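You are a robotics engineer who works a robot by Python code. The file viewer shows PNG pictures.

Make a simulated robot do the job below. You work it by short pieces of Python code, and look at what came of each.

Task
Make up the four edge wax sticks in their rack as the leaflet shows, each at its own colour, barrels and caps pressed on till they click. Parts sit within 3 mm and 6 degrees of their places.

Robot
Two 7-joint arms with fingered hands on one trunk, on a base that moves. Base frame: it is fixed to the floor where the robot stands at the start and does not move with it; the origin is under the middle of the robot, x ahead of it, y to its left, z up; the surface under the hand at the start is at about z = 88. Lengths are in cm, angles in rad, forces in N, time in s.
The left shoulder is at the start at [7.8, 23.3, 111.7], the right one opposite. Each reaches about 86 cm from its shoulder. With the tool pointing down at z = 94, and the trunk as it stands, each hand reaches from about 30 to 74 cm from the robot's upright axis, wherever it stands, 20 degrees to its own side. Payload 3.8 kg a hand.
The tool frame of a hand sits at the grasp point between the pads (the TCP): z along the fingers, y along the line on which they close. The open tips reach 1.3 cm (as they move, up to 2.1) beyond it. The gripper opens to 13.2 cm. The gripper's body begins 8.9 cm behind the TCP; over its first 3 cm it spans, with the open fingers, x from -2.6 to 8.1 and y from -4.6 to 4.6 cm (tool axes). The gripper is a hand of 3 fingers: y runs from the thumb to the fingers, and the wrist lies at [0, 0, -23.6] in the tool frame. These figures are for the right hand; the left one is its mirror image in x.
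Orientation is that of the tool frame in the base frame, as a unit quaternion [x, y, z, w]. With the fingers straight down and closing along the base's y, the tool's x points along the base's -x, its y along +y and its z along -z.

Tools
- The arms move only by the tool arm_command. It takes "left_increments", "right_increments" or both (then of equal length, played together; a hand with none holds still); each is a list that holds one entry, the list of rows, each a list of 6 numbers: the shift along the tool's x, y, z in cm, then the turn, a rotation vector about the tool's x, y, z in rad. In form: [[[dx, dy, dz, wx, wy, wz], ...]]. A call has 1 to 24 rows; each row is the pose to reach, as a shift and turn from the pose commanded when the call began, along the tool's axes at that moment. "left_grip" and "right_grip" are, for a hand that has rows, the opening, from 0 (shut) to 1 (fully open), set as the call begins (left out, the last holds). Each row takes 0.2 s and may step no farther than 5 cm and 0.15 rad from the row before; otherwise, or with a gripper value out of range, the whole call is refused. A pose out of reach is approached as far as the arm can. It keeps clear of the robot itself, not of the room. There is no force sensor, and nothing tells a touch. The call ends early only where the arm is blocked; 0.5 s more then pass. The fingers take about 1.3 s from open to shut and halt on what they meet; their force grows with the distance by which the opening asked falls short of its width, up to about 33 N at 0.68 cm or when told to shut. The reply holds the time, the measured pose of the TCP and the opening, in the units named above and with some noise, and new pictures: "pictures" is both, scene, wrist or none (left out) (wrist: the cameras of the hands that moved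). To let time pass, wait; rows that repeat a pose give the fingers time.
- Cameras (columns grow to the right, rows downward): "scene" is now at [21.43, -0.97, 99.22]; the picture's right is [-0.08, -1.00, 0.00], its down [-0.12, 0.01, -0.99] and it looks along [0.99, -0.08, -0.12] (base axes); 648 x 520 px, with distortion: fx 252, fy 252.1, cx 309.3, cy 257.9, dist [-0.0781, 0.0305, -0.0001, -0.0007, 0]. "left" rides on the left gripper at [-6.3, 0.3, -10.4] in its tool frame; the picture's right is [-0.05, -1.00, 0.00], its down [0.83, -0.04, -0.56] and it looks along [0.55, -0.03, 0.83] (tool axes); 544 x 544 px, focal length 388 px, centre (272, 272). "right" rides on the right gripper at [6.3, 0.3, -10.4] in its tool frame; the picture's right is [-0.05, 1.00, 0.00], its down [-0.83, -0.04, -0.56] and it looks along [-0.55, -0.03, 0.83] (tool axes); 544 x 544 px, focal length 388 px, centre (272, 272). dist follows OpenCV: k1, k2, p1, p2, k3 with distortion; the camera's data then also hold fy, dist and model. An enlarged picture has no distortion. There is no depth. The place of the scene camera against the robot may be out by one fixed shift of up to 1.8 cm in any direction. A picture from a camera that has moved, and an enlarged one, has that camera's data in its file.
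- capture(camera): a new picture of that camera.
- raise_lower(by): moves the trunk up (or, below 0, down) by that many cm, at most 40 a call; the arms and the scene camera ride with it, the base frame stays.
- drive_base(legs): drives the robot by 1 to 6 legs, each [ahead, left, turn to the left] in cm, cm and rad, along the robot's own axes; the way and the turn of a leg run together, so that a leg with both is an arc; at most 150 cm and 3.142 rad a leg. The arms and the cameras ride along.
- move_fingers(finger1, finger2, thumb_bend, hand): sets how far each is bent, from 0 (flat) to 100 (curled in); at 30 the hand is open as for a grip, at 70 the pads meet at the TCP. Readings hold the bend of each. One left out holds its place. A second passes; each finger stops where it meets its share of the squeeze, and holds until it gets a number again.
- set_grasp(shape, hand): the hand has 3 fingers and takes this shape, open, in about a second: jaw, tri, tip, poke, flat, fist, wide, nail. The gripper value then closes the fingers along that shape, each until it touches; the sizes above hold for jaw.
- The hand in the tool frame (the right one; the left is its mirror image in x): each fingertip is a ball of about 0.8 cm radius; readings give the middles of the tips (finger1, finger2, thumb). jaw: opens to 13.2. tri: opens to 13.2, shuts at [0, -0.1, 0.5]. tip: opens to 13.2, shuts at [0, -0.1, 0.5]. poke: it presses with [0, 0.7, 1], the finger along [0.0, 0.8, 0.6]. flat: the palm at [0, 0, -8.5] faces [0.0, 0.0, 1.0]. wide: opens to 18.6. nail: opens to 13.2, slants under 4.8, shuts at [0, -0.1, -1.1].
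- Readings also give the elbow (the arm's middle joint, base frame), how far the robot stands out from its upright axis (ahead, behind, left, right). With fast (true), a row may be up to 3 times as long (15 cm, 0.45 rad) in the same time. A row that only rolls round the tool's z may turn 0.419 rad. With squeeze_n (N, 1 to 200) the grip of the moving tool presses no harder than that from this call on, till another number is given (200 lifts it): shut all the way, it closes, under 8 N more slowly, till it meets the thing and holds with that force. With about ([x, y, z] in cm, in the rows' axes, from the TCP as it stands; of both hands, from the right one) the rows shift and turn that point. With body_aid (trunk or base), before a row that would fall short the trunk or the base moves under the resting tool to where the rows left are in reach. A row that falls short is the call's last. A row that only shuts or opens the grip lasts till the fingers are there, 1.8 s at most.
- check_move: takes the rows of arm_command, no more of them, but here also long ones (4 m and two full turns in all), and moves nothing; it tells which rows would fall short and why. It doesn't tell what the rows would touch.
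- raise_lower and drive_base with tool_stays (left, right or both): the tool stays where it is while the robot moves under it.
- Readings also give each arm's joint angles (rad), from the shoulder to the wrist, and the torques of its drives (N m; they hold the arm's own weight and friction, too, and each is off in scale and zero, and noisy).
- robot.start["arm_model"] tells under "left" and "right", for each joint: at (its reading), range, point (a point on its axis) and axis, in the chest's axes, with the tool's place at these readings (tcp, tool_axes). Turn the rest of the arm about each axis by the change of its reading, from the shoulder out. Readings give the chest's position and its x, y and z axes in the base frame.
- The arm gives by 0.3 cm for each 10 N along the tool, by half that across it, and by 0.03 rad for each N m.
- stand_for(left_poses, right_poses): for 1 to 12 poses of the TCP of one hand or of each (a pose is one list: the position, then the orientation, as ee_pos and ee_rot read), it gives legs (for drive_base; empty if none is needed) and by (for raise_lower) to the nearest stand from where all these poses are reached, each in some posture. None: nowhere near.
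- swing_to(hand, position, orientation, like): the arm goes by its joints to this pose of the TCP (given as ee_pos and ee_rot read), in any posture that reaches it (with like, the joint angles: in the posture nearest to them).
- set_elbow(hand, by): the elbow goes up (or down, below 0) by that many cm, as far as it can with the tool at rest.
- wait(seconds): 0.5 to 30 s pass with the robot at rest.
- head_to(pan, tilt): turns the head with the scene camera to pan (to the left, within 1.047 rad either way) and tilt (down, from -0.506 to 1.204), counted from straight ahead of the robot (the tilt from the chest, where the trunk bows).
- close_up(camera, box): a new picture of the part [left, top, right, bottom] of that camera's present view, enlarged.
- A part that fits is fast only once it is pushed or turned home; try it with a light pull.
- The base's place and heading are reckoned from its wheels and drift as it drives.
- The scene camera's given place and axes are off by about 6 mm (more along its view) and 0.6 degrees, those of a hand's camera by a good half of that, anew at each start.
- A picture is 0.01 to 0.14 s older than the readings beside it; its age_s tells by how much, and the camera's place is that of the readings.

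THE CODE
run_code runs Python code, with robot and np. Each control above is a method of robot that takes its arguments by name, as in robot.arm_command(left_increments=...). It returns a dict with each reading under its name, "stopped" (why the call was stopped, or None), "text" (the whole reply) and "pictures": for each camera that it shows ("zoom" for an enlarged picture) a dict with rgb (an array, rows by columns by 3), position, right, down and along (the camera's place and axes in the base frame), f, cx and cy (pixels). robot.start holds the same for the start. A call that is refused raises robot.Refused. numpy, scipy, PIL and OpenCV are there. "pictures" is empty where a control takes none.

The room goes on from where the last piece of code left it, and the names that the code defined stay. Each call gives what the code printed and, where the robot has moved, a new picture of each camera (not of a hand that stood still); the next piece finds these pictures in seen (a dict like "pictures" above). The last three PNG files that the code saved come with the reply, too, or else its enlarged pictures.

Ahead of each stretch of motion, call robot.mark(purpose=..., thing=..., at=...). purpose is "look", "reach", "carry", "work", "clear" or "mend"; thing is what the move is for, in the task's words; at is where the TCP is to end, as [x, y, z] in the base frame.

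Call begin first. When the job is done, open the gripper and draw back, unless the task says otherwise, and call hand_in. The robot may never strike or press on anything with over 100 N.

Request:
begin()

```text
The code runs in /workdir/runs/start0.
t: 0.0
left_ee_pos: [49.86, 9.17, 115.64]
left_ee_rot: [-0.001, 1.0, 0.0, 0.001]
left_grip_width: 13.17
left_shape: jaw
left_bend: [30.0, 30.0, 30.0]
left_fingertips: [[-1.27, 7.38, 0.52], [1.17, 7.41, 0.53], [0.0, -7.51, 0.41]]
left_joint angles: [2.361, 0.885, -1.182, 1.346, -1.18, 1.974, -0.466]
left_joint torques: [14.41, 2.42, 5.39, -1.91, -0.07, -0.07, -0.02]
left_elbow: [35.16, 31.8, 126.66]
right_ee_pos: [33.81, -15.4, 117.35]
right_ee_rot: [0.001, 1.0, 0.002, 0.0]
right_grip_width: 13.18
right_shape: jaw
right_bend: [30.0, 30.0, 30.0]
right_fingertips: [[1.21, 7.34, 0.47], [-1.14, 7.32, 0.46], [-0.02, -7.53, 0.49]]
right_joint angles: [2.332, 1.21, -0.92, 1.943, 2.295, -2.011, -0.052]
right_joint torques: [9.99, 1.26, 4.91, -1.96, 0.01, 0.09, 0.1]
right_elbow: [30.12, -41.38, 126.48]
trunk travel left (down, up): [-40.0, 8.2]
robot x, y, heading: [0.11, -0.14, 0.003]
stands out: [58.6, 28.0, 39.1, 48.5]
chest position: [3.35, 0.06, 110.18]
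chest axes: [[0.9148, 0.0, -0.4039], [0.0, 1.0, 0.0], [0.4039, 0.0, 0.9148]]
head pan, tilt: [-0.084, 0.119]
at 0 s; pictures: scene, right, left
```

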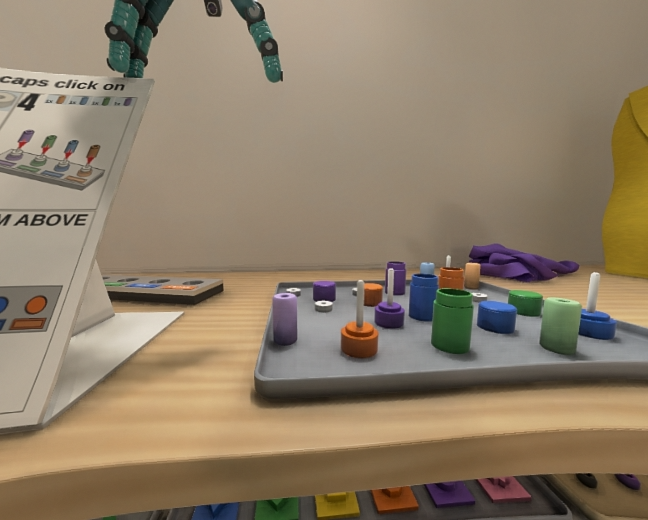

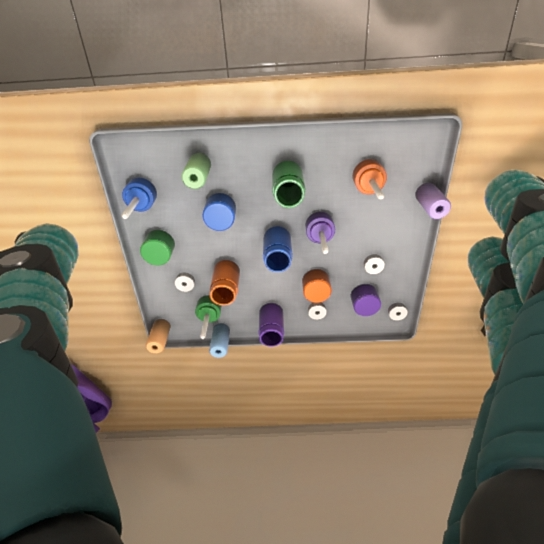

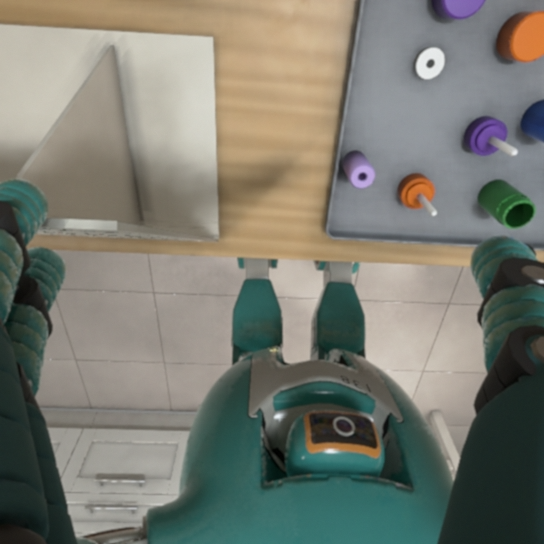

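```python
import json
s=robot.start
for k,v in s.items():
    if k not in('pictures','text'): print(k, v)
for c,p in s['pictures'].items():
    print(c,{k:(v if k!='rgb' else v.shape) for k,v in p.items()})
r=robot.close_up(camera='scene',box=[0,60,260,440])
print(r['text'])
```

```text
stopped None
t 0.0
left_ee_pos [49.86, 9.17, 115.64]
left_ee_rot [-0.001, 1.0, 0.0, 0.001]
left_grip_width 13.17
left_shape jaw
left_bend [30.0, 30.0, 30.0]
left_fingertips [[-1.27, 7.38, 0.52], [1.17, 7.41, 0.53], [0.0, -7.51, 0.41]]
left_joint angles [2.361, 0.885, -1.182, 1.346, -1.18, 1.974, -0.466]
left_joint torques [14.41, 2.42, 5.39, -1.91, -0.07, -0.07, -0.02]
left_elbow [35.16, 31.8, 126.66]
right_ee_pos [33.81, -15.4, 117.35]
right_ee_rot [0.001, 1.0, 0.002, 0.0]
right_grip_width 13.18
right_shape jaw
right_bend [30.0, 30.0, 30.0]
right_fingertips [[1.21, 7.34, 0.47], [-1.14, 7.32, 0.46], [-0.02, -7.53, 0.49]]
right_joint angles [2.332, 1.21, -0.92, 1.943, 2.295, -2.011, -0.052]
right_joint torques [9.99, 1.26, 4.91, -1.96, 0.01, 0.09, 0.1]
right_elbow [30.12, -41.38, 126.48]
trunk travel left (down, up) [-40.0, 8.2]
robot x, y, heading [0.11, -0.14, 0.003]
stands out [58.6, 28.0, 39.1, 48.5]
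chest position [3.35, 0.06, 110.18]
chest axes [[0.9148, 0.0, -0.4039], [0.0, 1.0, 0.0], [0.4039, 0.0, 0.9148]]
head pan, tilt [-0.084, 0.119]
arm_model {'left': {'at': [2.36195, 0.88523, -1.18229, 1.34617, -1.17932, 1.97484, -0.466], 'range': [[-1.15192, 2.96706], [-0.40143, 2.56563], [-2.56563, 2.56563], [0.03491, 2.51327], [-2.86234, 2.86234], [-2.00713, 2.00713], [-3.00197, 3.00197]], 'point': [[2.0, 17.39, 0.0], [3.43, 23.26, 3.33], [9.1, 26.67, 10.39], [22.59, 31.9, 27.96], [26.3, 25.7, 34.84], [30.72, 9.08, 45.5], [32.95, 9.07, 40.47]], 'axis': [[0.0, -0.9553, -0.2955], [-0.7112, -0.2078, 0.6716], [-0.586, -0.3526, -0.7296], [0.8053, -0.1533, -0.5727], [-0.2183, 0.8214, -0.5269], [0.8167, 0.4493, 0.362], [-0.4053, 0.0002, 0.9142]], 'slides': [False, False, False, False, False, False, False], 'tcp': [40.3, 9.07, 23.89], 'tool_axes': [[-0.9142, -0.0001, -0.4053], [0.0, 1.0, -0.0002], [0.4053, -0.0002, -0.9142]]}, 'right': {'at': [2.33124, 1.20899, -0.91909, 1.94273, 2.29511, -2.0101, -0.05253], 'range': [[-1.15192, 2.96706], [-0.40143, 2.56563], [-2.56563, 2.56563], [0.03491, 2.51327], [-2.86234, 2.86234], [-2.00713, 2.00713], [-3.00197, 3.00197]], 'point': [[2.0, -17.39, 0.0], [3.48, -23.27, 3.29], [7.78, -29.35, 9.46], [17.94, -41.39, 25.89], [17.99, -33.74, 32.29], [15.4, -15.47, 40.58], [17.63, -15.46, 35.54]], 'axis': [[0.0, -0.9553, 0.2955], [0.6892, -0.2141, -0.6922], [0.4453, -0.6285, 0.6378], [-0.8947, -0.2833, 0.3455], [-0.1279, 0.9033, 0.4096], [0.9134, -0.0536, 0.4035], [0.4041, 0.0011, -0.9147]], 'slides': [False, False, False, False, False, False, False], 'tcp': [24.95, -15.44, 18.96], 'tool_axes': [[-0.9147, 0.0011, -0.4041], [0.0005, 1.0, 0.0015], [0.4041, 0.0011, -0.9147]]}}
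scene {'position': array([21.43, -0.97, 99.22]), 'right': array([-0.083 , -0.9965,  0.    ]), 'down': array([-0.1171,  0.0098, -0.9931]), 'along': array([ 0.9896, -0.0825, -0.1175]), 'f': 252.0, 'cx': 309.3, 'cy': 257.9, 'fy': 252.1, 'dist': array([-0.0781,  0.0305, -0.0001, -0.0007,  0.    ]), 'model': 'radial', 'age_s': 0.033, 'rgb': (520, 648, 3)}
right {'position': array([ 27.54, -15.25, 127.7 ]), 'right': array([0.0534, 0.9986, 0.001 ]), 'down': array([ 0.8299, -0.0449,  0.5561]), 'along': array([ 0.5554, -0.0289, -0.8311]), 'f': 387.8, 'cx': 272.0, 'cy': 272.0, 'age_s': 0.04, 'rgb': (544, 544, 3)}
left {'position': array([ 56.12,   9.52, 125.95]), 'right': array([ 5.090e-02, -9.987e-01,  7.000e-04]), 'down': array([-0.8313, -0.042 ,  0.5541]), 'along': array([-0.5534, -0.0289, -0.8325]), 'f': 387.8, 'cx': 272.0, 'cy': 272.0, 'age_s': 0.034, 'rgb': (544, 544, 3)}
1.30 times; it has an f, cx and cy of its own
at 0 s; pictures: 002_zoom.png
```

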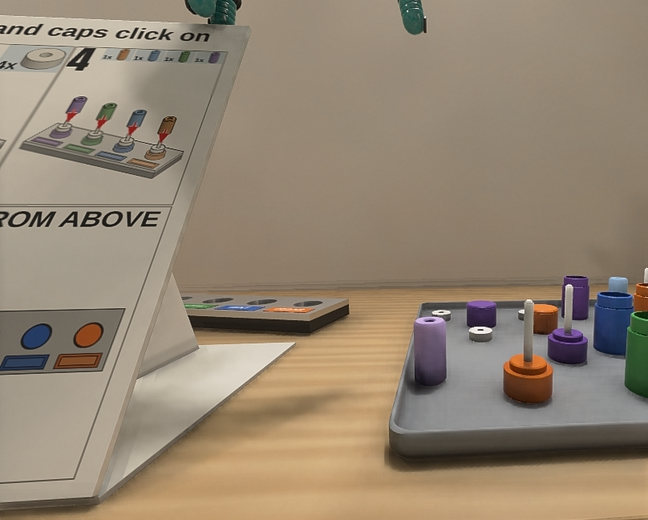

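```python
from PIL import Image
robot.mark(purpose='look',thing='leaflet',at=[45,25,100])
r=robot.head_to(pan=0.85,tilt=0.1)
print(r['text'])
pics={}
pics['s0']=robot.start['pictures']['scene'];pics['r0']=robot.start['pictures']['right'];pics['l0']=robot.start['pictures']['left']
pics['s1']=r['pictures']['scene']
```

```text
t: 1.6
left_ee_pos: [49.86, 9.17, 115.64]
left_ee_rot: [-0.001, 1.0, 0.0, 0.001]
left_grip_width: 13.17
left_shape: jaw
left_bend: [30.0, 30.0, 30.0]
left_fingertips: [[-1.27, 7.38, 0.52], [1.17, 7.41, 0.53], [0.0, -7.51, 0.41]]
left_joint angles: [2.361, 0.885, -1.182, 1.346, -1.18, 1.974, -0.466]
left_joint torques: [14.62, 1.98, 5.39, -2.13, -0.11, -0.03, -0.1]
left_elbow: [35.16, 31.8, 126.66]
right_ee_pos: [33.81, -15.4, 117.35]
right_ee_rot: [0.001, 1.0, 0.002, 0.0]
right_grip_width: 13.18
right_shape: jaw
right_bend: [30.0, 30.0, 30.0]
right_fingertips: [[1.21, 7.34, 0.47], [-1.14, 7.32, 0.46], [-0.02, -7.53, 0.49]]
right_joint angles: [2.332, 1.21, -0.92, 1.943, 2.295, -2.011, -0.052]
right_joint torques: [9.99, 1.08, 5.04, -1.97, 0.0, 0.11, 0.14]
right_elbow: [30.12, -41.38, 126.48]
trunk travel left (down, up): [-40.0, 8.2]
robot x, y, heading: [0.11, -0.14, 0.003]
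stands out: [58.6, 28.0, 39.1, 48.5]
chest position: [3.35, 0.06, 110.18]
chest axes: [[0.9148, 0.0, -0.4039], [0.0, 1.0, 0.0], [0.4039, 0.0, 0.9148]]
head pan, tilt: [0.799, 0.099]
cut short: leg 1
at 2 s; pictures: scene
```

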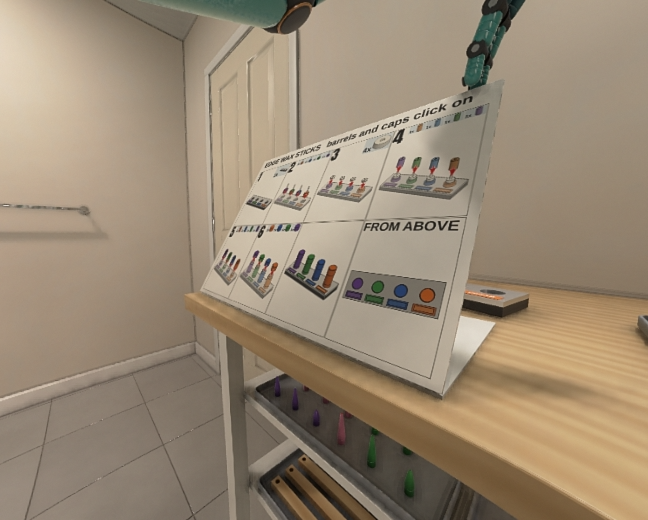

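```python
a=robot.close_up(camera='scene',box=[190,120,350,310]);pics['z1']=a['pictures']['zoom']
b=robot.close_up(camera='scene',box=[310,90,500,240]);pics['z2']=b['pictures']['zoom']
c=robot.close_up(camera='scene',box=[270,210,480,380]);pics['z3']=c['pictures']['zoom']
```

```text
at 2 s; pictures: 005_zoom.png, 006_zoom.png, 007_zoom.png
```

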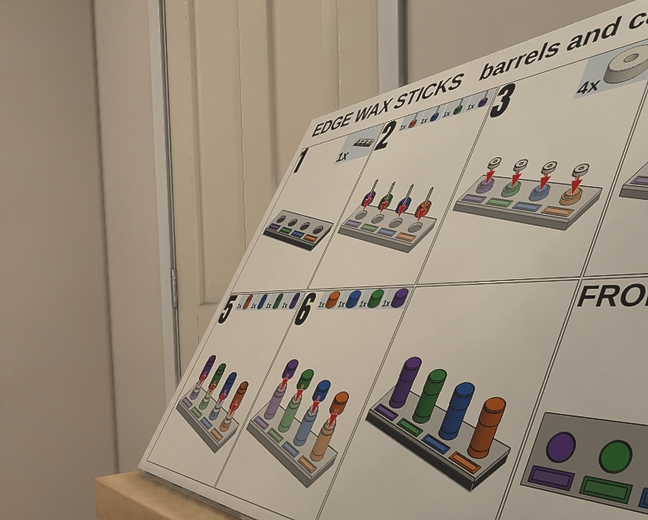

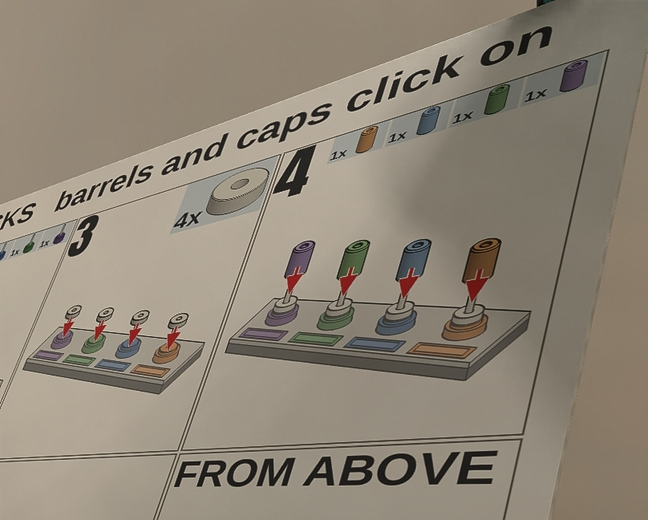

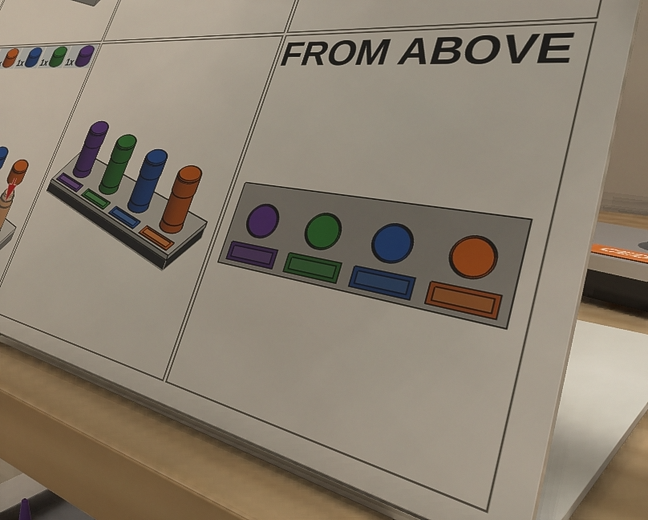

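```python
a=robot.close_up(camera='scene',box=[240,140,340,220])
b=robot.close_up(camera='scene',box=[205,215,310,305])
c=robot.close_up(camera='scene',box=[310,130,400,210])
```

```text
at 2 s; pictures: 008_zoom.png, 009_zoom.png, 010_zoom.png
```

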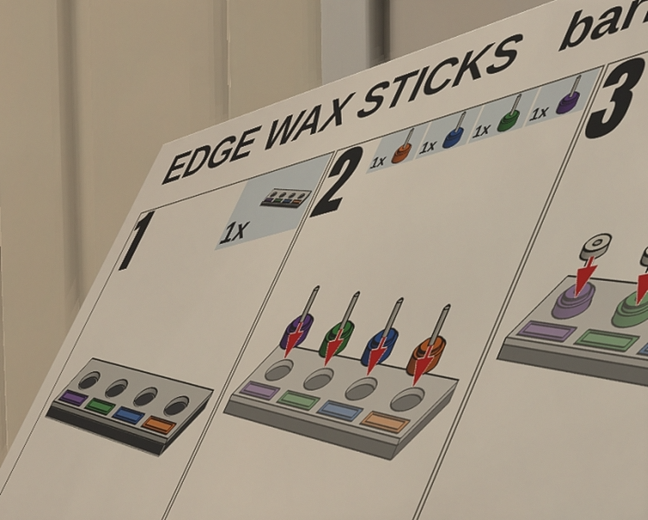

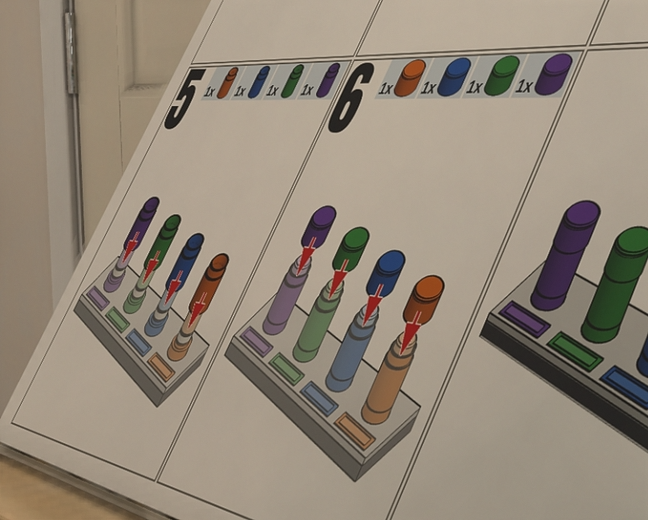

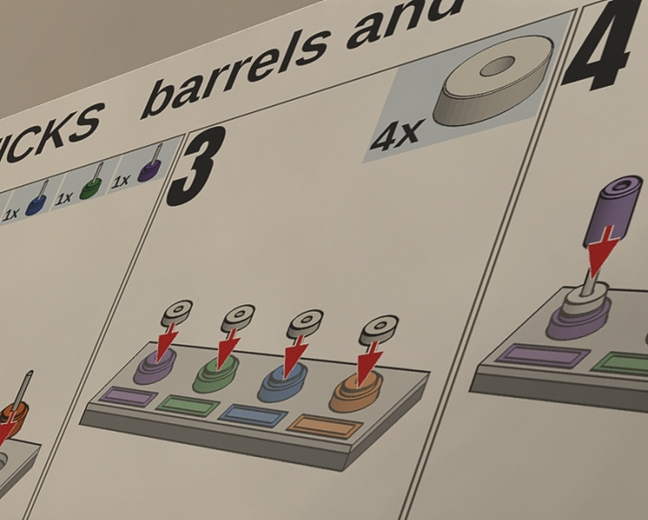

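```python
import cv2
from scipy.spatial.transform import Rotation as Rot
def ray(p,u,v):
    if 'dist' in p and p.get('dist') is not None:
        K=np.array([[p['f'],0,p['cx']],[0,p.get('fy',p['f']),p['cy']],[0,0,1]])
        x,y=cv2.undistortPoints(np.array([[[u,v]]],float),K,np.array(p['dist'],float))[0,0]
    else:
        x=(u-p['cx'])/p['f'];y=(v-p['cy'])/p['f']
    d=x*np.array(p['right'])+y*np.array(p['down'])+np.array(p['along'])
    return np.array(p['position'],float),d/np.linalg.norm(d)
def onz(p,u,v,z):
    o,d=ray(p,u,v);return o+d*(z-o[2])/d[2]
def proj(p,X):
    X=np.atleast_2d(np.array(X,float))-p['position']
    x=X@p['right']/(X@p['along']);y=X@p['down']/(X@p['along'])
    if 'dist' in p and p.get('dist') is not None:
        k1,k2,p1,p2,k3=p['dist'];r2=x*x+y*y;g=1+k1*r2+k2*r2**2+k3*r2**3
        x,y=x*g+2*p1*x*y+p2*(r2+2*x*x),y*g+p1*(r2+2*y*y)+2*p2*x*y
    return np.stack([p['f']*x+p['cx'],p.get('fy',p['f'])*y+p['cy']],-1)
def tri(obs):
    A=np.zeros((3,3));b=np.zeros(3);L=[]
    for p,u,v in obs:
        o,d=ray(p,u,v);M=np.eye(3)-np.outer(d,d);A+=M;b+=M@o;L.append((o,M))
    X=np.linalg.solve(A,b)
    return X,[round(float(np.linalg.norm(M@(X-o))),2) for o,M in L]
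np.set_printoptions(precision=2,suppress=True,linewidth=160)
s0,r0,l0,s1=pics['s0'],pics['r0'],pics['l0'],pics['s1']
print('orange spindle tip',tri([(s0,360,281),(r0,380,196),(l0,434,213)]), tri([(r0,380,196),(l0,434,213)]))
print('purple wax top',tri([(s0,285,295),(r0,440,209),(l0,363,177)]),tri([(r0,440,209),(l0,363,177)]))
print('washer',tri([(s0,323,303),(r0,374,265),(l0,430,63)]),tri([(r0,374,265),(l0,430,63)]))
print('leaflet top right',tri([(s0,154,80),(l0,219,238)]),tri([(s0,154,80),(s1,503,81)]))
for n,uv in dict(lf_foot_near=(45,427),lf_foot_far=(184,312),rackFRbot=(193,305),rackBRbot=(223,291),tray_fl=(258,397)).items(): print(n,onz(s0,*uv,88))
for n,uv in dict(lf_foot_near=(219,238),lf_foot_far=(213,37),tray_fl=(328,235)).items(): print(n,onz(l0,*uv,88))
for n,uv in dict(lf_foot_near=(443,397),lf_foot_far=(495,322),lf_left=(201,291),rackFRbot=(501,318),rackBRbot=(528,308)).items(): print(n,onz(s1,*uv,88))
a=robot.close_up(camera='right',box=[80,110,280,370]);pics['rz1']=a['pictures']['zoom']
a=robot.close_up(camera='right',box=[250,110,470,370]);pics['rz2']=a['pictures']['zoom']
a=robot.close_up(camera='left',box=[320,0,544,250]);pics['lz1']=a['pictures']['zoom']
```

```text
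orange spindle tip (array([41.92, -6.27, 94.51]), [0.75, 0.13, 0.66]) (array([42.06, -5.91, 94.01]), [0.13, 0.13])
purple wax top (array([44.45,  0.17, 92.83]), [0.8, 0.18, 0.67]) (array([44.48,  0.63, 92.35]), [0.14, 0.14])
washer (array([53.16, -4.63, 89.18]), [0.84, 0.24, 0.7]) (array([53.36, -4.25, 88.45]), [0.08, 0.08])
leaflet top right (array([ 48.69,  11.65, 113.58]), [0.74, 0.74]) (array([ 50.48,  13.25, 115.06]), [0.02, 0.02])
lf_foot_near [35.19 13.03 88.  ]
lf_foot_far [55.12 13.27 88.  ]
rackFRbot [58.28 13.21 88.  ]
rackBRbot [66.58 10.89 88.  ]
tray_fl [36.97  1.19 88.  ]
lf_foot_near [35.13 14.31 88.  ]
lf_foot_far [54.26 14.34 88.  ]
tray_fl [36.11  2.27 88.  ]
lf_foot_near [35.83 13.21 88.  ]
lf_foot_far [56.51 13.34 88.  ]
lf_left [36.2  57.91 88.  ]
rackFRbot [58.95 13.03 88.  ]
rackBRbot [67.51 10.71 88.  ]
at 2 s; pictures: 011_zoom.png, 012_zoom.png, 013_zoom.png
```

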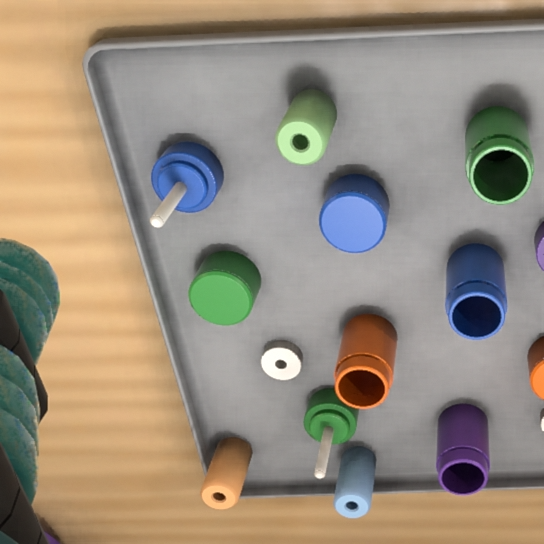

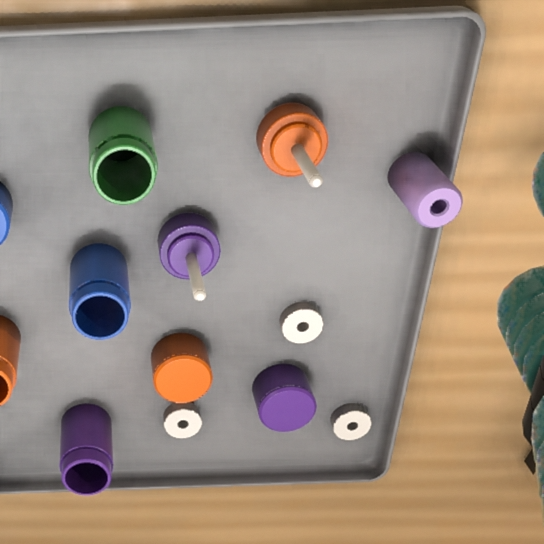

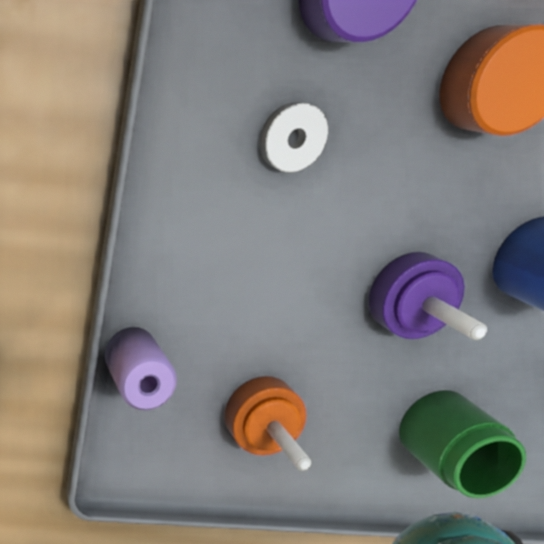

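```python
def zoom(cam,c,half,name=None):
    asp=520/648 if cam=='scene' else 1
    W,H=(648,520) if cam=='scene' else (544,544)
    hx,hy=half,half*asp
    cx=min(max(c[0],hx),W-hx);cy=min(max(c[1],hy),H-hy)
    box=[int(round(x)) for x in (cx-hx,cy-hy,cx+hx,cy+hy)]
    p=robot.close_up(camera=cam,box=box)['pictures']['zoom']
    if name: pics[name]=p
    return p
def save(img,name): Image.fromarray(np.ascontiguousarray(img)).save(name)
zl={}
for n,c in dict(obase=(420,195),pwax=(358,170),washer=(430,63),gbar=(505,203),pbase=(490,137),ocap=(515,38)).items():
    zl[n]=zoom('left',c,45)
save(np.hstack([zl[n]['rgb'] for n in('obase','pwax','washer')]),'a.png')
save(np.hstack([zl[n]['rgb'] for n in('gbar','pbase','ocap')]),'b.png')
for n in zl: print(n,{k:v for k,v in zl[n].items() if k!='rgb'})
```

```text
obase {'position': array([ 56.12,   9.52, 125.95]), 'right': array([ 0.05, -1.  ,  0.  ]), 'down': array([-0.83, -0.04,  0.55]), 'along': array([-0.55, -0.03, -0.83]), 'f': 2343.8, 'cx': -622.6, 'cy': 737.4, 'age_s': 0.017}
pwax {'position': array([ 56.12,   9.52, 125.95]), 'right': array([ 0.05, -1.  ,  0.  ]), 'down': array([-0.83, -0.04,  0.55]), 'along': array([-0.55, -0.03, -0.83]), 'f': 2343.8, 'cx': -247.8, 'cy': 888.5, 'age_s': 0.017}
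washer {'position': array([ 56.12,   9.52, 125.95]), 'right': array([ 0.05, -1.  ,  0.  ]), 'down': array([-0.83, -0.04,  0.55]), 'along': array([-0.55, -0.03, -0.83]), 'f': 2343.8, 'cx': -683.0, 'cy': 1535.3, 'age_s': 0.017}
gbar {'position': array([ 56.12,   9.52, 125.95]), 'right': array([ 0.05, -1.  ,  0.  ]), 'down': array([-0.83, -0.04,  0.55]), 'along': array([-0.55, -0.03, -0.83]), 'f': 2343.8, 'cx': -1100.1, 'cy': 689.1, 'age_s': 0.017}
pbase {'position': array([ 56.12,   9.52, 125.95]), 'right': array([ 0.05, -1.  ,  0.  ]), 'down': array([-0.83, -0.04,  0.55]), 'along': array([-0.55, -0.03, -0.83]), 'f': 2343.8, 'cx': -1045.7, 'cy': 1088.0, 'age_s': 0.017}
ocap {'position': array([ 56.12,   9.52, 125.95]), 'right': array([ 0.05, -1.  ,  0.  ]), 'down': array([-0.83, -0.04,  0.55]), 'along': array([-0.55, -0.03, -0.83]), 'f': 2343.8, 'cx': -1100.1, 'cy': 1644.1, 'age_s': 0.017}
at 2 s; pictures: a.png, b.png
```

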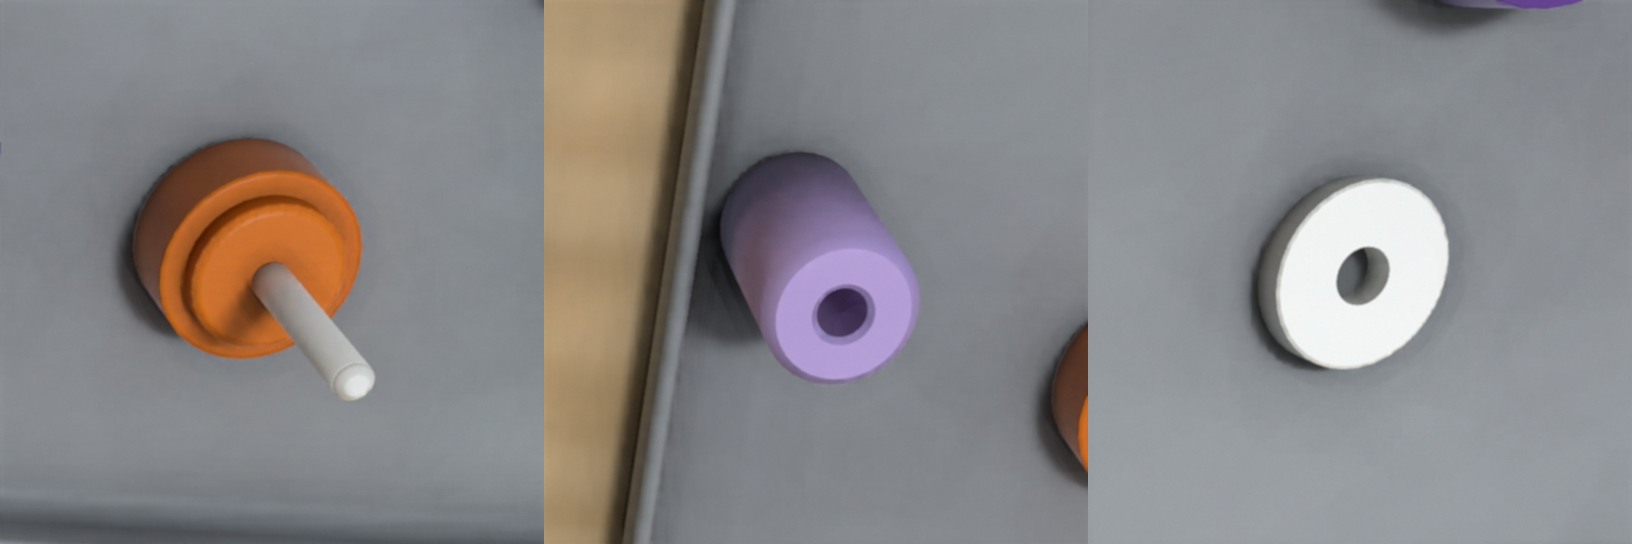

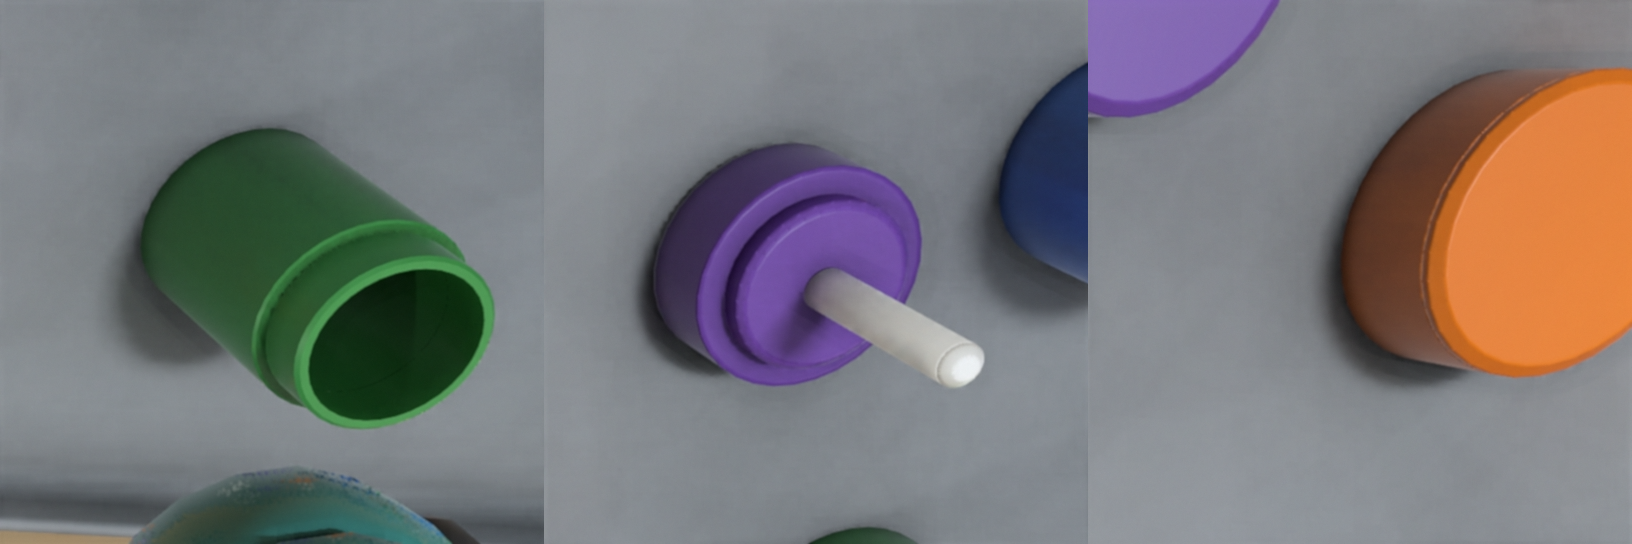

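```python
import os
print(sorted(os.listdir('.')))
SH=np.array([0.2,1.05,-0.9])
def shifted(p,sh=SH):
    q=dict(p);q['position']=np.array(p['position'])+sh;return q
S0=shifted(s0)
for uv in [(193,305),(108,298),(223,291)]: print(onz(s0,*uv,88.3)+SH)
z=zoom('scene',(495,300),54,'rackz')
class Arm:
    def __init__(s,side):
        m=robot.start['arm_model'][side];s.m=m
        s.q0=np.array(m['at']);s.P=np.array(m['point']);s.A=np.array(m['axis']);s.A/=np.linalg.norm(s.A,axis=1)[:,None]
        s.rng=np.array(m['range']);s.tcp=np.array(m['tcp']);s.R=np.array(m['tool_axes']).T
    def fk(s,q):
        R=np.eye(3);t=np.zeros(3);pts=[]
        for i in range(7):
            pts.append(R@s.P[i]+t)
            Ri=Rot.from_rotvec(s.A[i]*(q[i]-s.q0[i])).as_matrix()
            t=R@(s.P[i]-Ri@s.P[i])+t;R=R@Ri
        return R@s.tcp+t,R@s.R,np.array(pts)
AR=Arm('right');AL=Arm('left')
Cp=np.array(robot.start['chest position']);CR=np.array(robot.start['chest axes']).T
p,R,pts=AR.fk(AR.q0);print(CR@p+Cp,CR@R,pts@CR.T+Cp,sep='\n')
def Rdown(yaw,tilt=0):
    # tool z down; yaw about base z; tilt about tool y
    return Rot.from_euler('z',yaw).as_matrix()@np.diag([-1.,1,-1])@Rot.from_euler('y',tilt).as_matrix()
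def pose(p,R): return [float(x) for x in p]+[float(x) for x in Rot.from_matrix(R).as_quat()]
for yaw in (0,0.6,1.0):
    P=[pose([64.5,17,90],Rdown(yaw)),pose([69,33,90],Rdown(yaw)),pose([69,33,102],Rdown(yaw)),pose([42,-6,89],Rdown(0)),pose([42,-28,89],Rdown(0)),pose([60,-30,89],Rdown(0))]
    try: print(yaw,robot.stand_for(right_poses=P)['text'])
    except Exception as e: print(e)
```

```text
['.link', '.mark', '.new', '.shown', 'a.png', 'b.png', 'now.json', 'pics', 'printed.txt']
[57.5  13.88 87.4 ]
[61.87 29.01 87.4 ]
[65.58 11.62 87.4 ]
[ 33.83 -15.38 117.45]
[[-1.  0.  0.]
 [ 0.  1.  0.]
 [-0.  0. -1.]]
[[  5.18 -17.33 109.37]
 [  7.86 -23.21 111.78]
 [ 14.29 -29.29 115.69]
 [ 30.22 -41.33 126.62]
 [ 32.85 -33.68 132.45]
 [ 33.83 -15.41 141.08]
 [ 33.83 -15.4  135.57]]
0 legs: [[7.5, 30.0, 0.0], [0.0, 0.0, 0.524]]
by: 0.0
0.6 legs: [[7.5, 30.0, 0.0], [0.0, 0.0, 0.524]]
by: 0.0
1.0 legs: [[7.5, 30.0, 0.0], [0.0, 0.0, 0.524]]
by: 0.0
at 2 s; pictures: scene, 020_zoom.png
```

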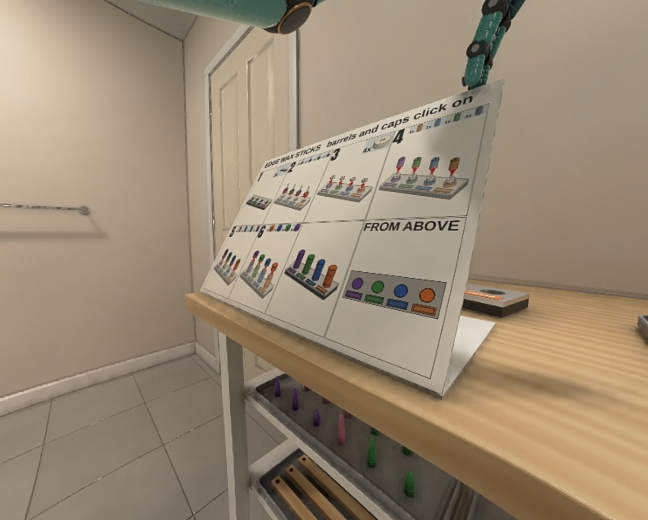

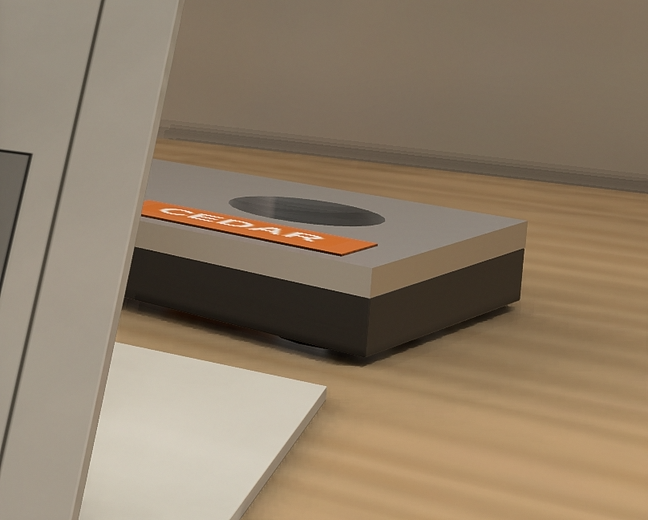

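```python
rz=pics['rackz']
# scene shift from points triangulated by the hand cameras
pts3=[(np.array([42.06,-5.91,94.01]),(360,281)),(np.array([44.48,0.63,92.35]),(285,295)),(np.array([53.36,-4.25,88.45]),(323,303))]
for X,uv in pts3:
    o,d=ray(s0,*uv);print('miss',(X-o)-d*((X-o)@d))
RZ=shifted(rz,np.array([0,0.95,-1.25]))
for zt in (89.3,89.6,89.9):
    print(zt,[onz(RZ,*uv,zt) for uv in [(372,268),(527,221),(307,211),(229,203),(385,219),(155,160)]])
print([onz(RZ,*uv,87.7) for uv in [(367,358),(521,300),(327,386)]])
px0=dict(base_b=(138,198),wax_g=(196,172),bar_g=(289,185),base_o=(371,180),wax_p=(433,201),cap_b=(219,212),base_p=(321,232),cap_g=(156,248),bar_b=(278,249),
 wash1=(374,265),wash2=(185,283),bar_o=(225,283),cap_o=(317,286),cap_p=(366,300),wash3=(317,312),wash4=(398,313),base_g=(207,315),bar_p=(272,325),wax_o=(157,336),wax_b=(219,341))
zr={n:zoom('right',c,45) for n,c in px0.items()}
def tile(ims,cols,size=None):
    ims=[cv2.resize(i,(size,size),interpolation=cv2.INTER_AREA) if size else i for i in ims]
    while len(ims)%cols: ims.append(np.zeros_like(ims[0]))
    return np.vstack([np.hstack(ims[i:i+cols]) for i in range(0,len(ims),cols)])
save(tile([zr[n]['rgb'][112:432,112:432] for n in zr],5),'a.png')
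```

```text
miss [ 0.15  1.08 -0.76]
miss [-0.18  1.24 -0.61]
miss [-0.12  1.21 -0.94]
89.3 [array([57.65, 13.72, 89.3 ]), array([66.07, 11.61, 89.3 ]), array([63.3 , 15.81, 89.3 ]), array([62.9 , 17.48, 89.3 ]), array([63.69, 14.22, 89.3 ]), array([68.16, 20.46, 89.3 ])]
89.6 [array([56.31, 13.57, 89.6 ]), array([64.44, 11.53, 89.6 ]), array([61.77, 15.59, 89.6 ]), array([61.38, 17.2 , 89.6 ]), array([62.14, 14.05, 89.6 ]), array([66.47, 20.08, 89.6 ])]
89.9 [array([54.97, 13.42, 89.9 ]), array([62.81, 11.45, 89.9 ]), array([60.24, 15.37, 89.9 ]), array([59.86, 16.92, 89.9 ]), array([60.6 , 13.88, 89.9 ]), array([64.77, 19.7 , 89.9 ])]
[array([55.8 , 13.47, 87.7 ]), array([63.86, 11.48, 87.7 ]), array([53.08, 13.78, 87.7 ])]
at 2 s; pictures: a.png
```

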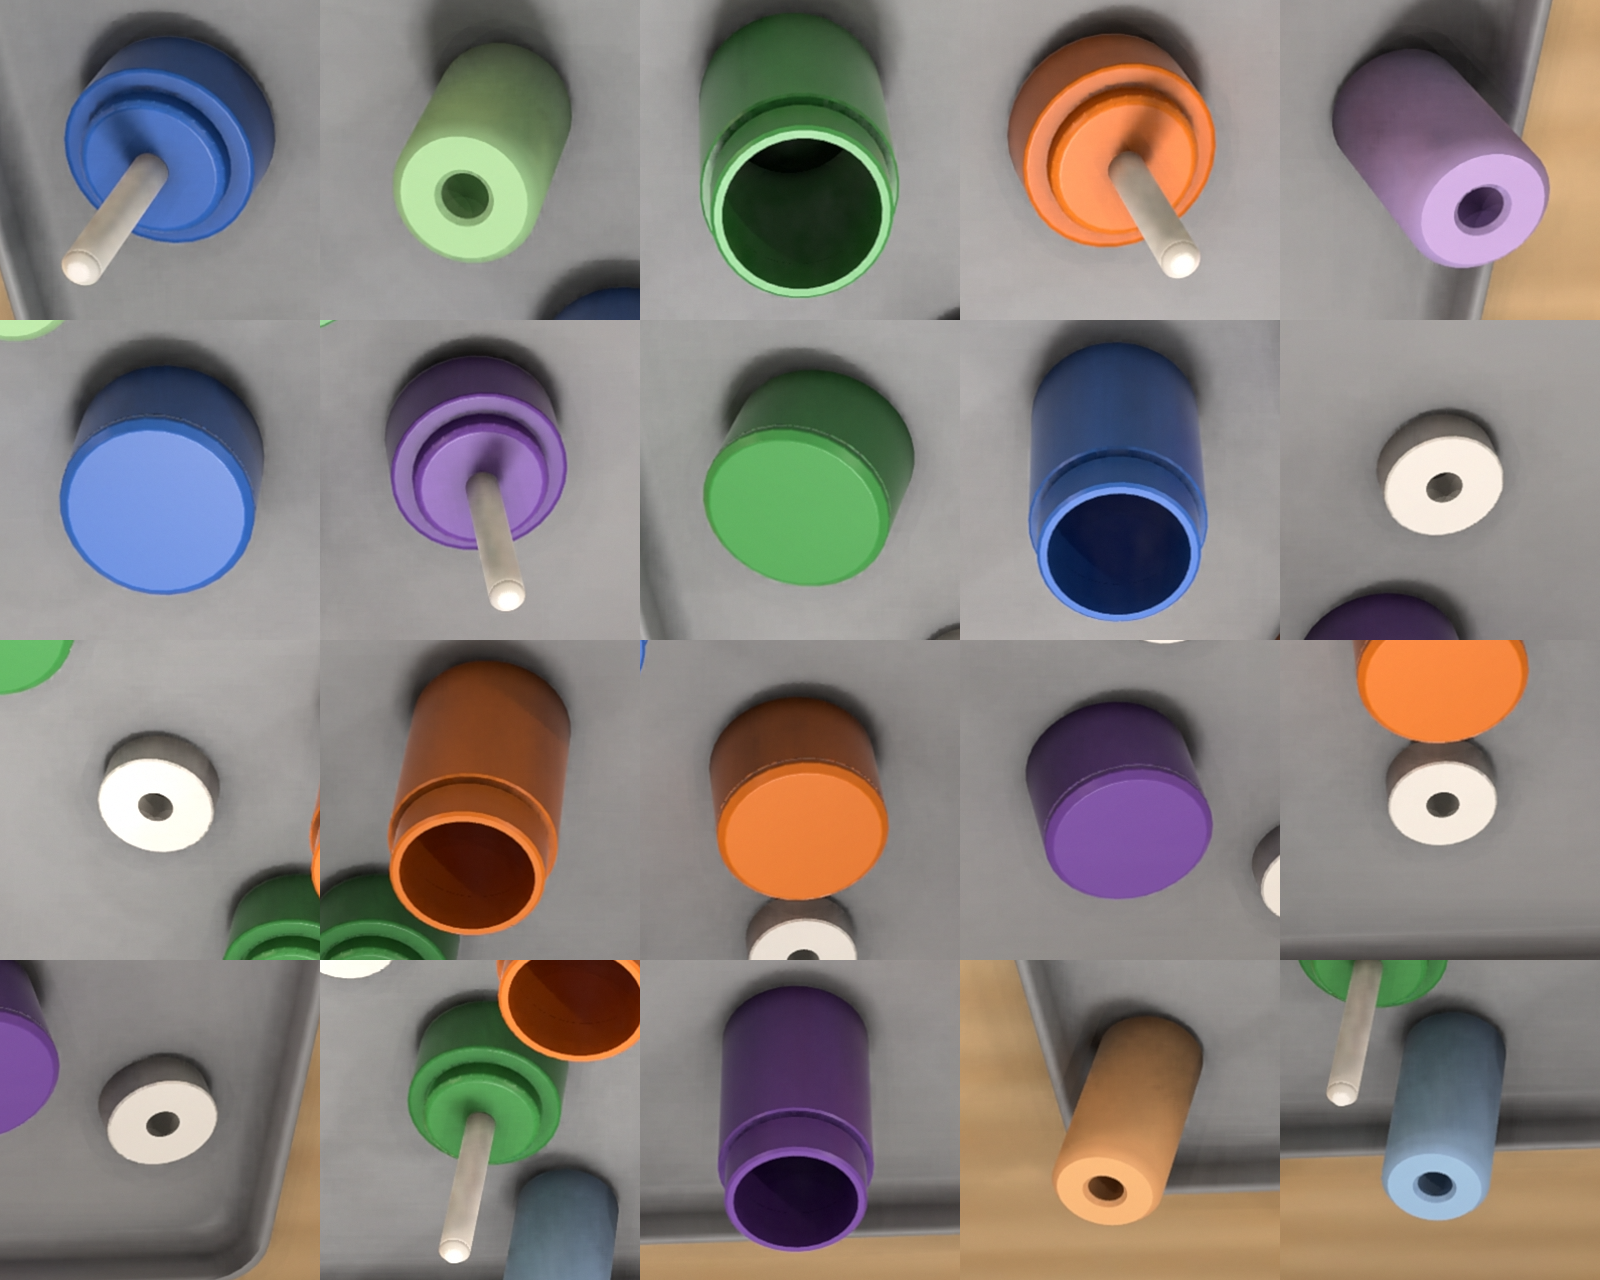

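```python
top0=dict(base_b=(80,269),wax_g=(145,195),bar_g=(161,214),base_o=(221,260),wax_p=(201,208),cap_b=(159,189),base_p=(187,276),cap_g=(156,186),bar_b=(159,233),
 wash1=(163,166),wash2=(156,165),bar_o=(147,233),cap_o=(162,191),cap_p=(168,193),wash3=(162,163),wash4=(162,162),base_g=(135,291),bar_p=(156,239),wax_o=(146,228),wax_b=(156,224))
top0={k:(u+112,v+112) for k,(u,v) in top0.items()}
for n,m,uv in [('base_o','obase',(354,382)),('wax_p','pwax',(299,313)),('wash1','washer',(275,275)),('bar_g','gbar',(395,343)),('base_p','pbase',(418,365))]:
    print(n,tri([(zr[n],*top0[n]),(zl[m],*uv)]))
print('cap',tri([(r0,317,289),(l0,528,36)]))
def grid(img,step=50,scale=1):
    im=cv2.resize(img,None,fx=scale,fy=scale,interpolation=cv2.INTER_CUBIC) if scale!=1 else img.copy()
    for x in range(0,img.shape[1],step):
        cv2.line(im,(x*scale,0),(x*scale,8),(255,255,0),1);cv2.putText(im,str(x),(x*scale+2,18),0,0.35,(255,255,0),1)
    for y in range(0,img.shape[0],step):
        cv2.line(im,(0,y*scale),(8,y*scale),(255,255,0),1);cv2.putText(im,str(y),(10,y*scale+4),0,0.35,(255,255,0),1)
    return im
```

```text
base_o (array([42.08, -5.83, 94.11]), [0.13, 0.13])
wax_p (array([44.49,  0.66, 92.29]), [0.16, 0.16])
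wash1 (array([53.35, -4.23, 88.67]), [0.09, 0.09])
bar_g (array([ 41.83, -14.3 ,  93.06]), [0.08, 0.08])
base_p (array([ 47.73, -10.86,  94.08]), [0.06, 0.06])
cap (array([ 55.74, -11.18,  89.56]), [0.08, 0.08])
at 2 s; pictures: none, as the robot has not moved
```

```python
from scipy.optimize import least_squares
from scipy.ndimage import map_coordinates, gaussian_filter
def model(kind,D):
    # returns circles [(r,z)], side lines [(r,z0,z1)], solids [(rin,rout,z0,z1)]
    if kind=='base':
        R,H,r2,H2,rs,Hs=D
        return [(R,0.06),(R,H-0.05),(r2,H),(r2,H2-0.04),(rs,H2),(rs,Hs-0.2)],[(R,0.1,H-0.1),(rs,H2,Hs-0.25)],[(0,R,0,H-0.05),(0,r2,H-0.05,H2-0.04),(0,rs,H2-0.04,Hs-0.2)]
    if kind=='wash':
        R,H,ri=D
        return [(R,0.02),(R,H),(ri,H)],[(R,0.05,H-0.05)],[(ri,R,0,H)]
    if kind=='wax':
        R,H,ri,rt=D
        return [(R,0.05),(rt,H),(ri,H-0.08)],[(R,0.1,H-0.2)],[(ri,R,0,H-0.15),(ri+0.1,rt,H-0.15,H)]
    if kind=='bar':
        R,H,r2,H2,ri=D
        return [(R,0.03),(R,H-0.04),(r2,H2-0.04),(ri,H2)],[(R,0.1,H-0.1),(r2,H+0.05,H2-0.1)],[(ri,R,0,H-0.04),(ri,r2,H-0.04,H2-0.04)]
    if kind=='cap':
        R,H,rt=D
        return [(R,0.03),(R,H-(R-rt)),(rt,H)],[(R,0.1,H-0.2)],[(0,R,0,H-(R-rt)),(0,rt,0,H)]
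    if kind=='hole':
        R,dep=D
        return [(R,0)],[],[]
def frame(tx,ty): return Rot.from_rotvec([tx,ty,0]).as_matrix()
NA=72
def samples(p,M,c,Q):
    circ,lines,sol=M;cam=Q.T@(np.array(p['position'])-c)
    a=np.arange(NA)*2*np.pi/NA;P=[];T=[]
    for r,z in circ:
        P.append(np.stack([r*np.cos(a),r*np.sin(a),z+0*a],1));T.append(np.stack([-np.sin(a),np.cos(a),0*a],1))
    d=np.hypot(*cam[:2]);a0=np.arctan2(cam[1],cam[0])
    for r,z0,z1 in lines:
        for sg in(1,-1):
            an=a0+sg*np.arccos(min(r/d,1));zz=np.linspace(z0,z1,14)
            P.append(np.stack([r*np.cos(an)+0*zz,r*np.sin(an)+0*zz,zz],1));T.append(np.tile([0,0,1.],(14,1)))
    return np.vstack(P),np.vstack(T),cam
def visible(P,cam,sol):
    d=cam-P;d/=np.linalg.norm(d,axis=1)[:,None];t=np.arange(0.06,9,0.04)
    X=P[:,None]+d[:,None]*t[None,:,None];r=np.hypot(X[...,0],X[...,1]);z=X[...,2];v=np.ones(len(P),bool)
    for ri,ro,z0,z1 in sol: v&=~((r>ri+(0.01 if ri else -1))&(r<ro-0.01)&(z>z0+0.005)&(z<z1-0.005)).any(1)
    return v
_sm={}
def smooth(p,sig=1.0):
    k=(id(p['rgb']),sig)
    if k not in _sm:
        if len(_sm)>40:_sm.clear()
        _sm[k]=(p['rgb'],gaussian_filter(np.sqrt(p['rgb'].astype(np.float32)+8)*16,(sig,sig,0)))
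    return _sm[k][1]
def edges(p,uv,n,w):
    im=smooth(p);s=np.arange(-w-1,w+1.01,0.5)
    X=uv[:,None]+n[:,None]*s[None,:,None]
    V=np.stack([map_coordinates(im[...,c],[X[...,1]-0.0,X[...,0]-0.0],order=1,mode='nearest') for c in range(3)],-1)
    g=np.linalg.norm(V[:,2:]-V[:,:-2],axis=-1);s=s[1:-1]
    sc=g*np.exp(-0.5*(s/(0.8*w))**2);sc[:,1:-1]*=(g[:,1:-1]>=g[:,2:])&(g[:,1:-1]>=g[:,:-2]);sc[:,0]=0;sc[:,-1]=0
    i=np.clip(sc.argmax(1),1,len(s)-2);k=np.arange(len(i))
    a,b,c=g[k,i-1],g[k,i],g[k,i+1];off=np.clip(0.5*(a-c)/np.minimum(a-2*b+c,-1e-6),-1,1)*0.5
    return s[i]+off,b*(sc.max(1)>0)
def fit(views,build,x0,ws=(14,8,5,3),prior=None,mask=None,gmin=2.0):
    # build(x)-> (model, centre, Q)
    x=np.array(x0,float);x00=x.copy()
    for w in ws:
        data=[]
        M,c,Q=build(x)
        for p in views:
            P,T,cam=samples(p,M,c,Q);v=visible(P,cam,M[2]);W=P@Q.T+c
            if mask is not None: v&=mask(p,W,P)
            uv=proj(p,W);t=proj(p,W+0.01*T@Q.T)-uv;t/=np.linalg.norm(t,axis=1)[:,None]+1e-9;n=np.stack([-t[:,1],t[:,0]],1)
            H_,W_=p['rgb'].shape[:2];v&=(uv[:,0]>3)&(uv[:,1]>3)&(uv[:,0]<W_-4)&(uv[:,1]<H_-4)
            s,g=edges(p,uv,n,w);v&=g>gmin
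            data.append((p,v,uv+n*s[:,None],n,np.sqrt(np.minimum(g,12)/12)))
        def res(x):
            M,c,Q=build(x);o=[]
            for p,v,e,n,wt in data:
                P,T,cam=samples(p,M,c,Q);o.append((((proj(p,P@Q.T+c)-e)*n).sum(1)*wt)[v])
            if prior is not None:o.append((x-x00)/np.array(prior))
            return np.concatenate(o)
        r=least_squares(res,x,loss='cauchy',f_scale=max(w/5,0.8));x=r.x
    return x,float(np.median(abs(r.fun))),sum(int(d[1].sum()) for d in data)
def draw(p,items,col=(255,0,0),mask=None,img=None):
    im=p['rgb'].copy() if img is None else img
    for M,c,Q in items:
        P,T,cam=samples(p,M,c,Q);v=visible(P,cam,M[2]);W=P@Q.T+c
        if mask is not None:v&=mask(p,W,P)
        for u in proj(p,W)[v]:
            if np.all(abs(u)<5000):cv2.circle(im,(int(round(u[0]*8)),int(round(u[1]*8))),8,col,-1,cv2.LINE_AA,3)
    return im
DIM=dict(base=[1.6,1.6,1.22,2.1,0.3,6.1],wash=[1.1,0.7,0.33],wax=[1.08,4.3,0.33,0.95],bar=[1.6,4.1,1.42,5.05,1.25],cap=[1.7,2.1,1.55])
HT=dict(base=5,wash=1,wax=1,bar=3,cap=1)
def kind(n): return n.split('_')[0] if '_' in n else 'wash'
I3=np.eye(3);ims=[]
for n in ['base_o','base_p','wash1','wash2','wax_p','wax_g','bar_g','bar_b','cap_b','cap_o']:
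    k=kind(n);ztop={'base':94.1,'wash':88.67,'wax':92.3,'bar':93.06,'cap':90.1}[k]
    c0=onz(zr[n],*top0[n],ztop)
    b=lambda x:(model(k,x[2:]),np.array([x[0],x[1],88.0]),I3)
    x,e,m=fit([zr[n]],b,[c0[0],c0[1]]+DIM[k],ws=(8,6,4,3),prior=[0.3,0.3]+[0.1]*len(DIM[k]))
    print(n,np.round(x,3).tolist(),round(e,2),m);ims.append(draw(zr[n],[b(x)])[112:432,112:432])
save(tile(ims,5),'a.png')
```

```text
base_o [42.193, -5.92, 1.6, 1.69, 1.217, 2.113, 0.283, 6.288] 0.39 375
base_p [47.791, -10.914, 1.594, 1.729, 1.225, 2.14, 0.281, 6.288] 0.37 377
wash1 [53.302, -4.333, 1.156, 0.868, 0.35] 0.45 207
wash2 [54.6, -27.441, 1.151, 0.988, 0.348] 0.43 209
wax_p [44.621, 0.557, 1.143, 4.277, 0.366, 0.985] 0.23 207
wax_g [40.152, -23.346, 1.147, 4.273, 0.367, 0.988] 0.22 209
bar_g [41.896, -14.346, 1.589, 4.212, 1.377, 5.087, 1.248] 0.3 286
bar_b [49.388, -15.777, 1.594, 4.155, 1.374, 5.05, 1.248] 0.38 286
cap_b [45.147, -21.821, 1.693, 2.526, 1.534] 0.3 207
cap_o [55.568, -11.266, 1.69, 2.512, 1.546] 0.26 209
at 2 s; pictures: a.png
```

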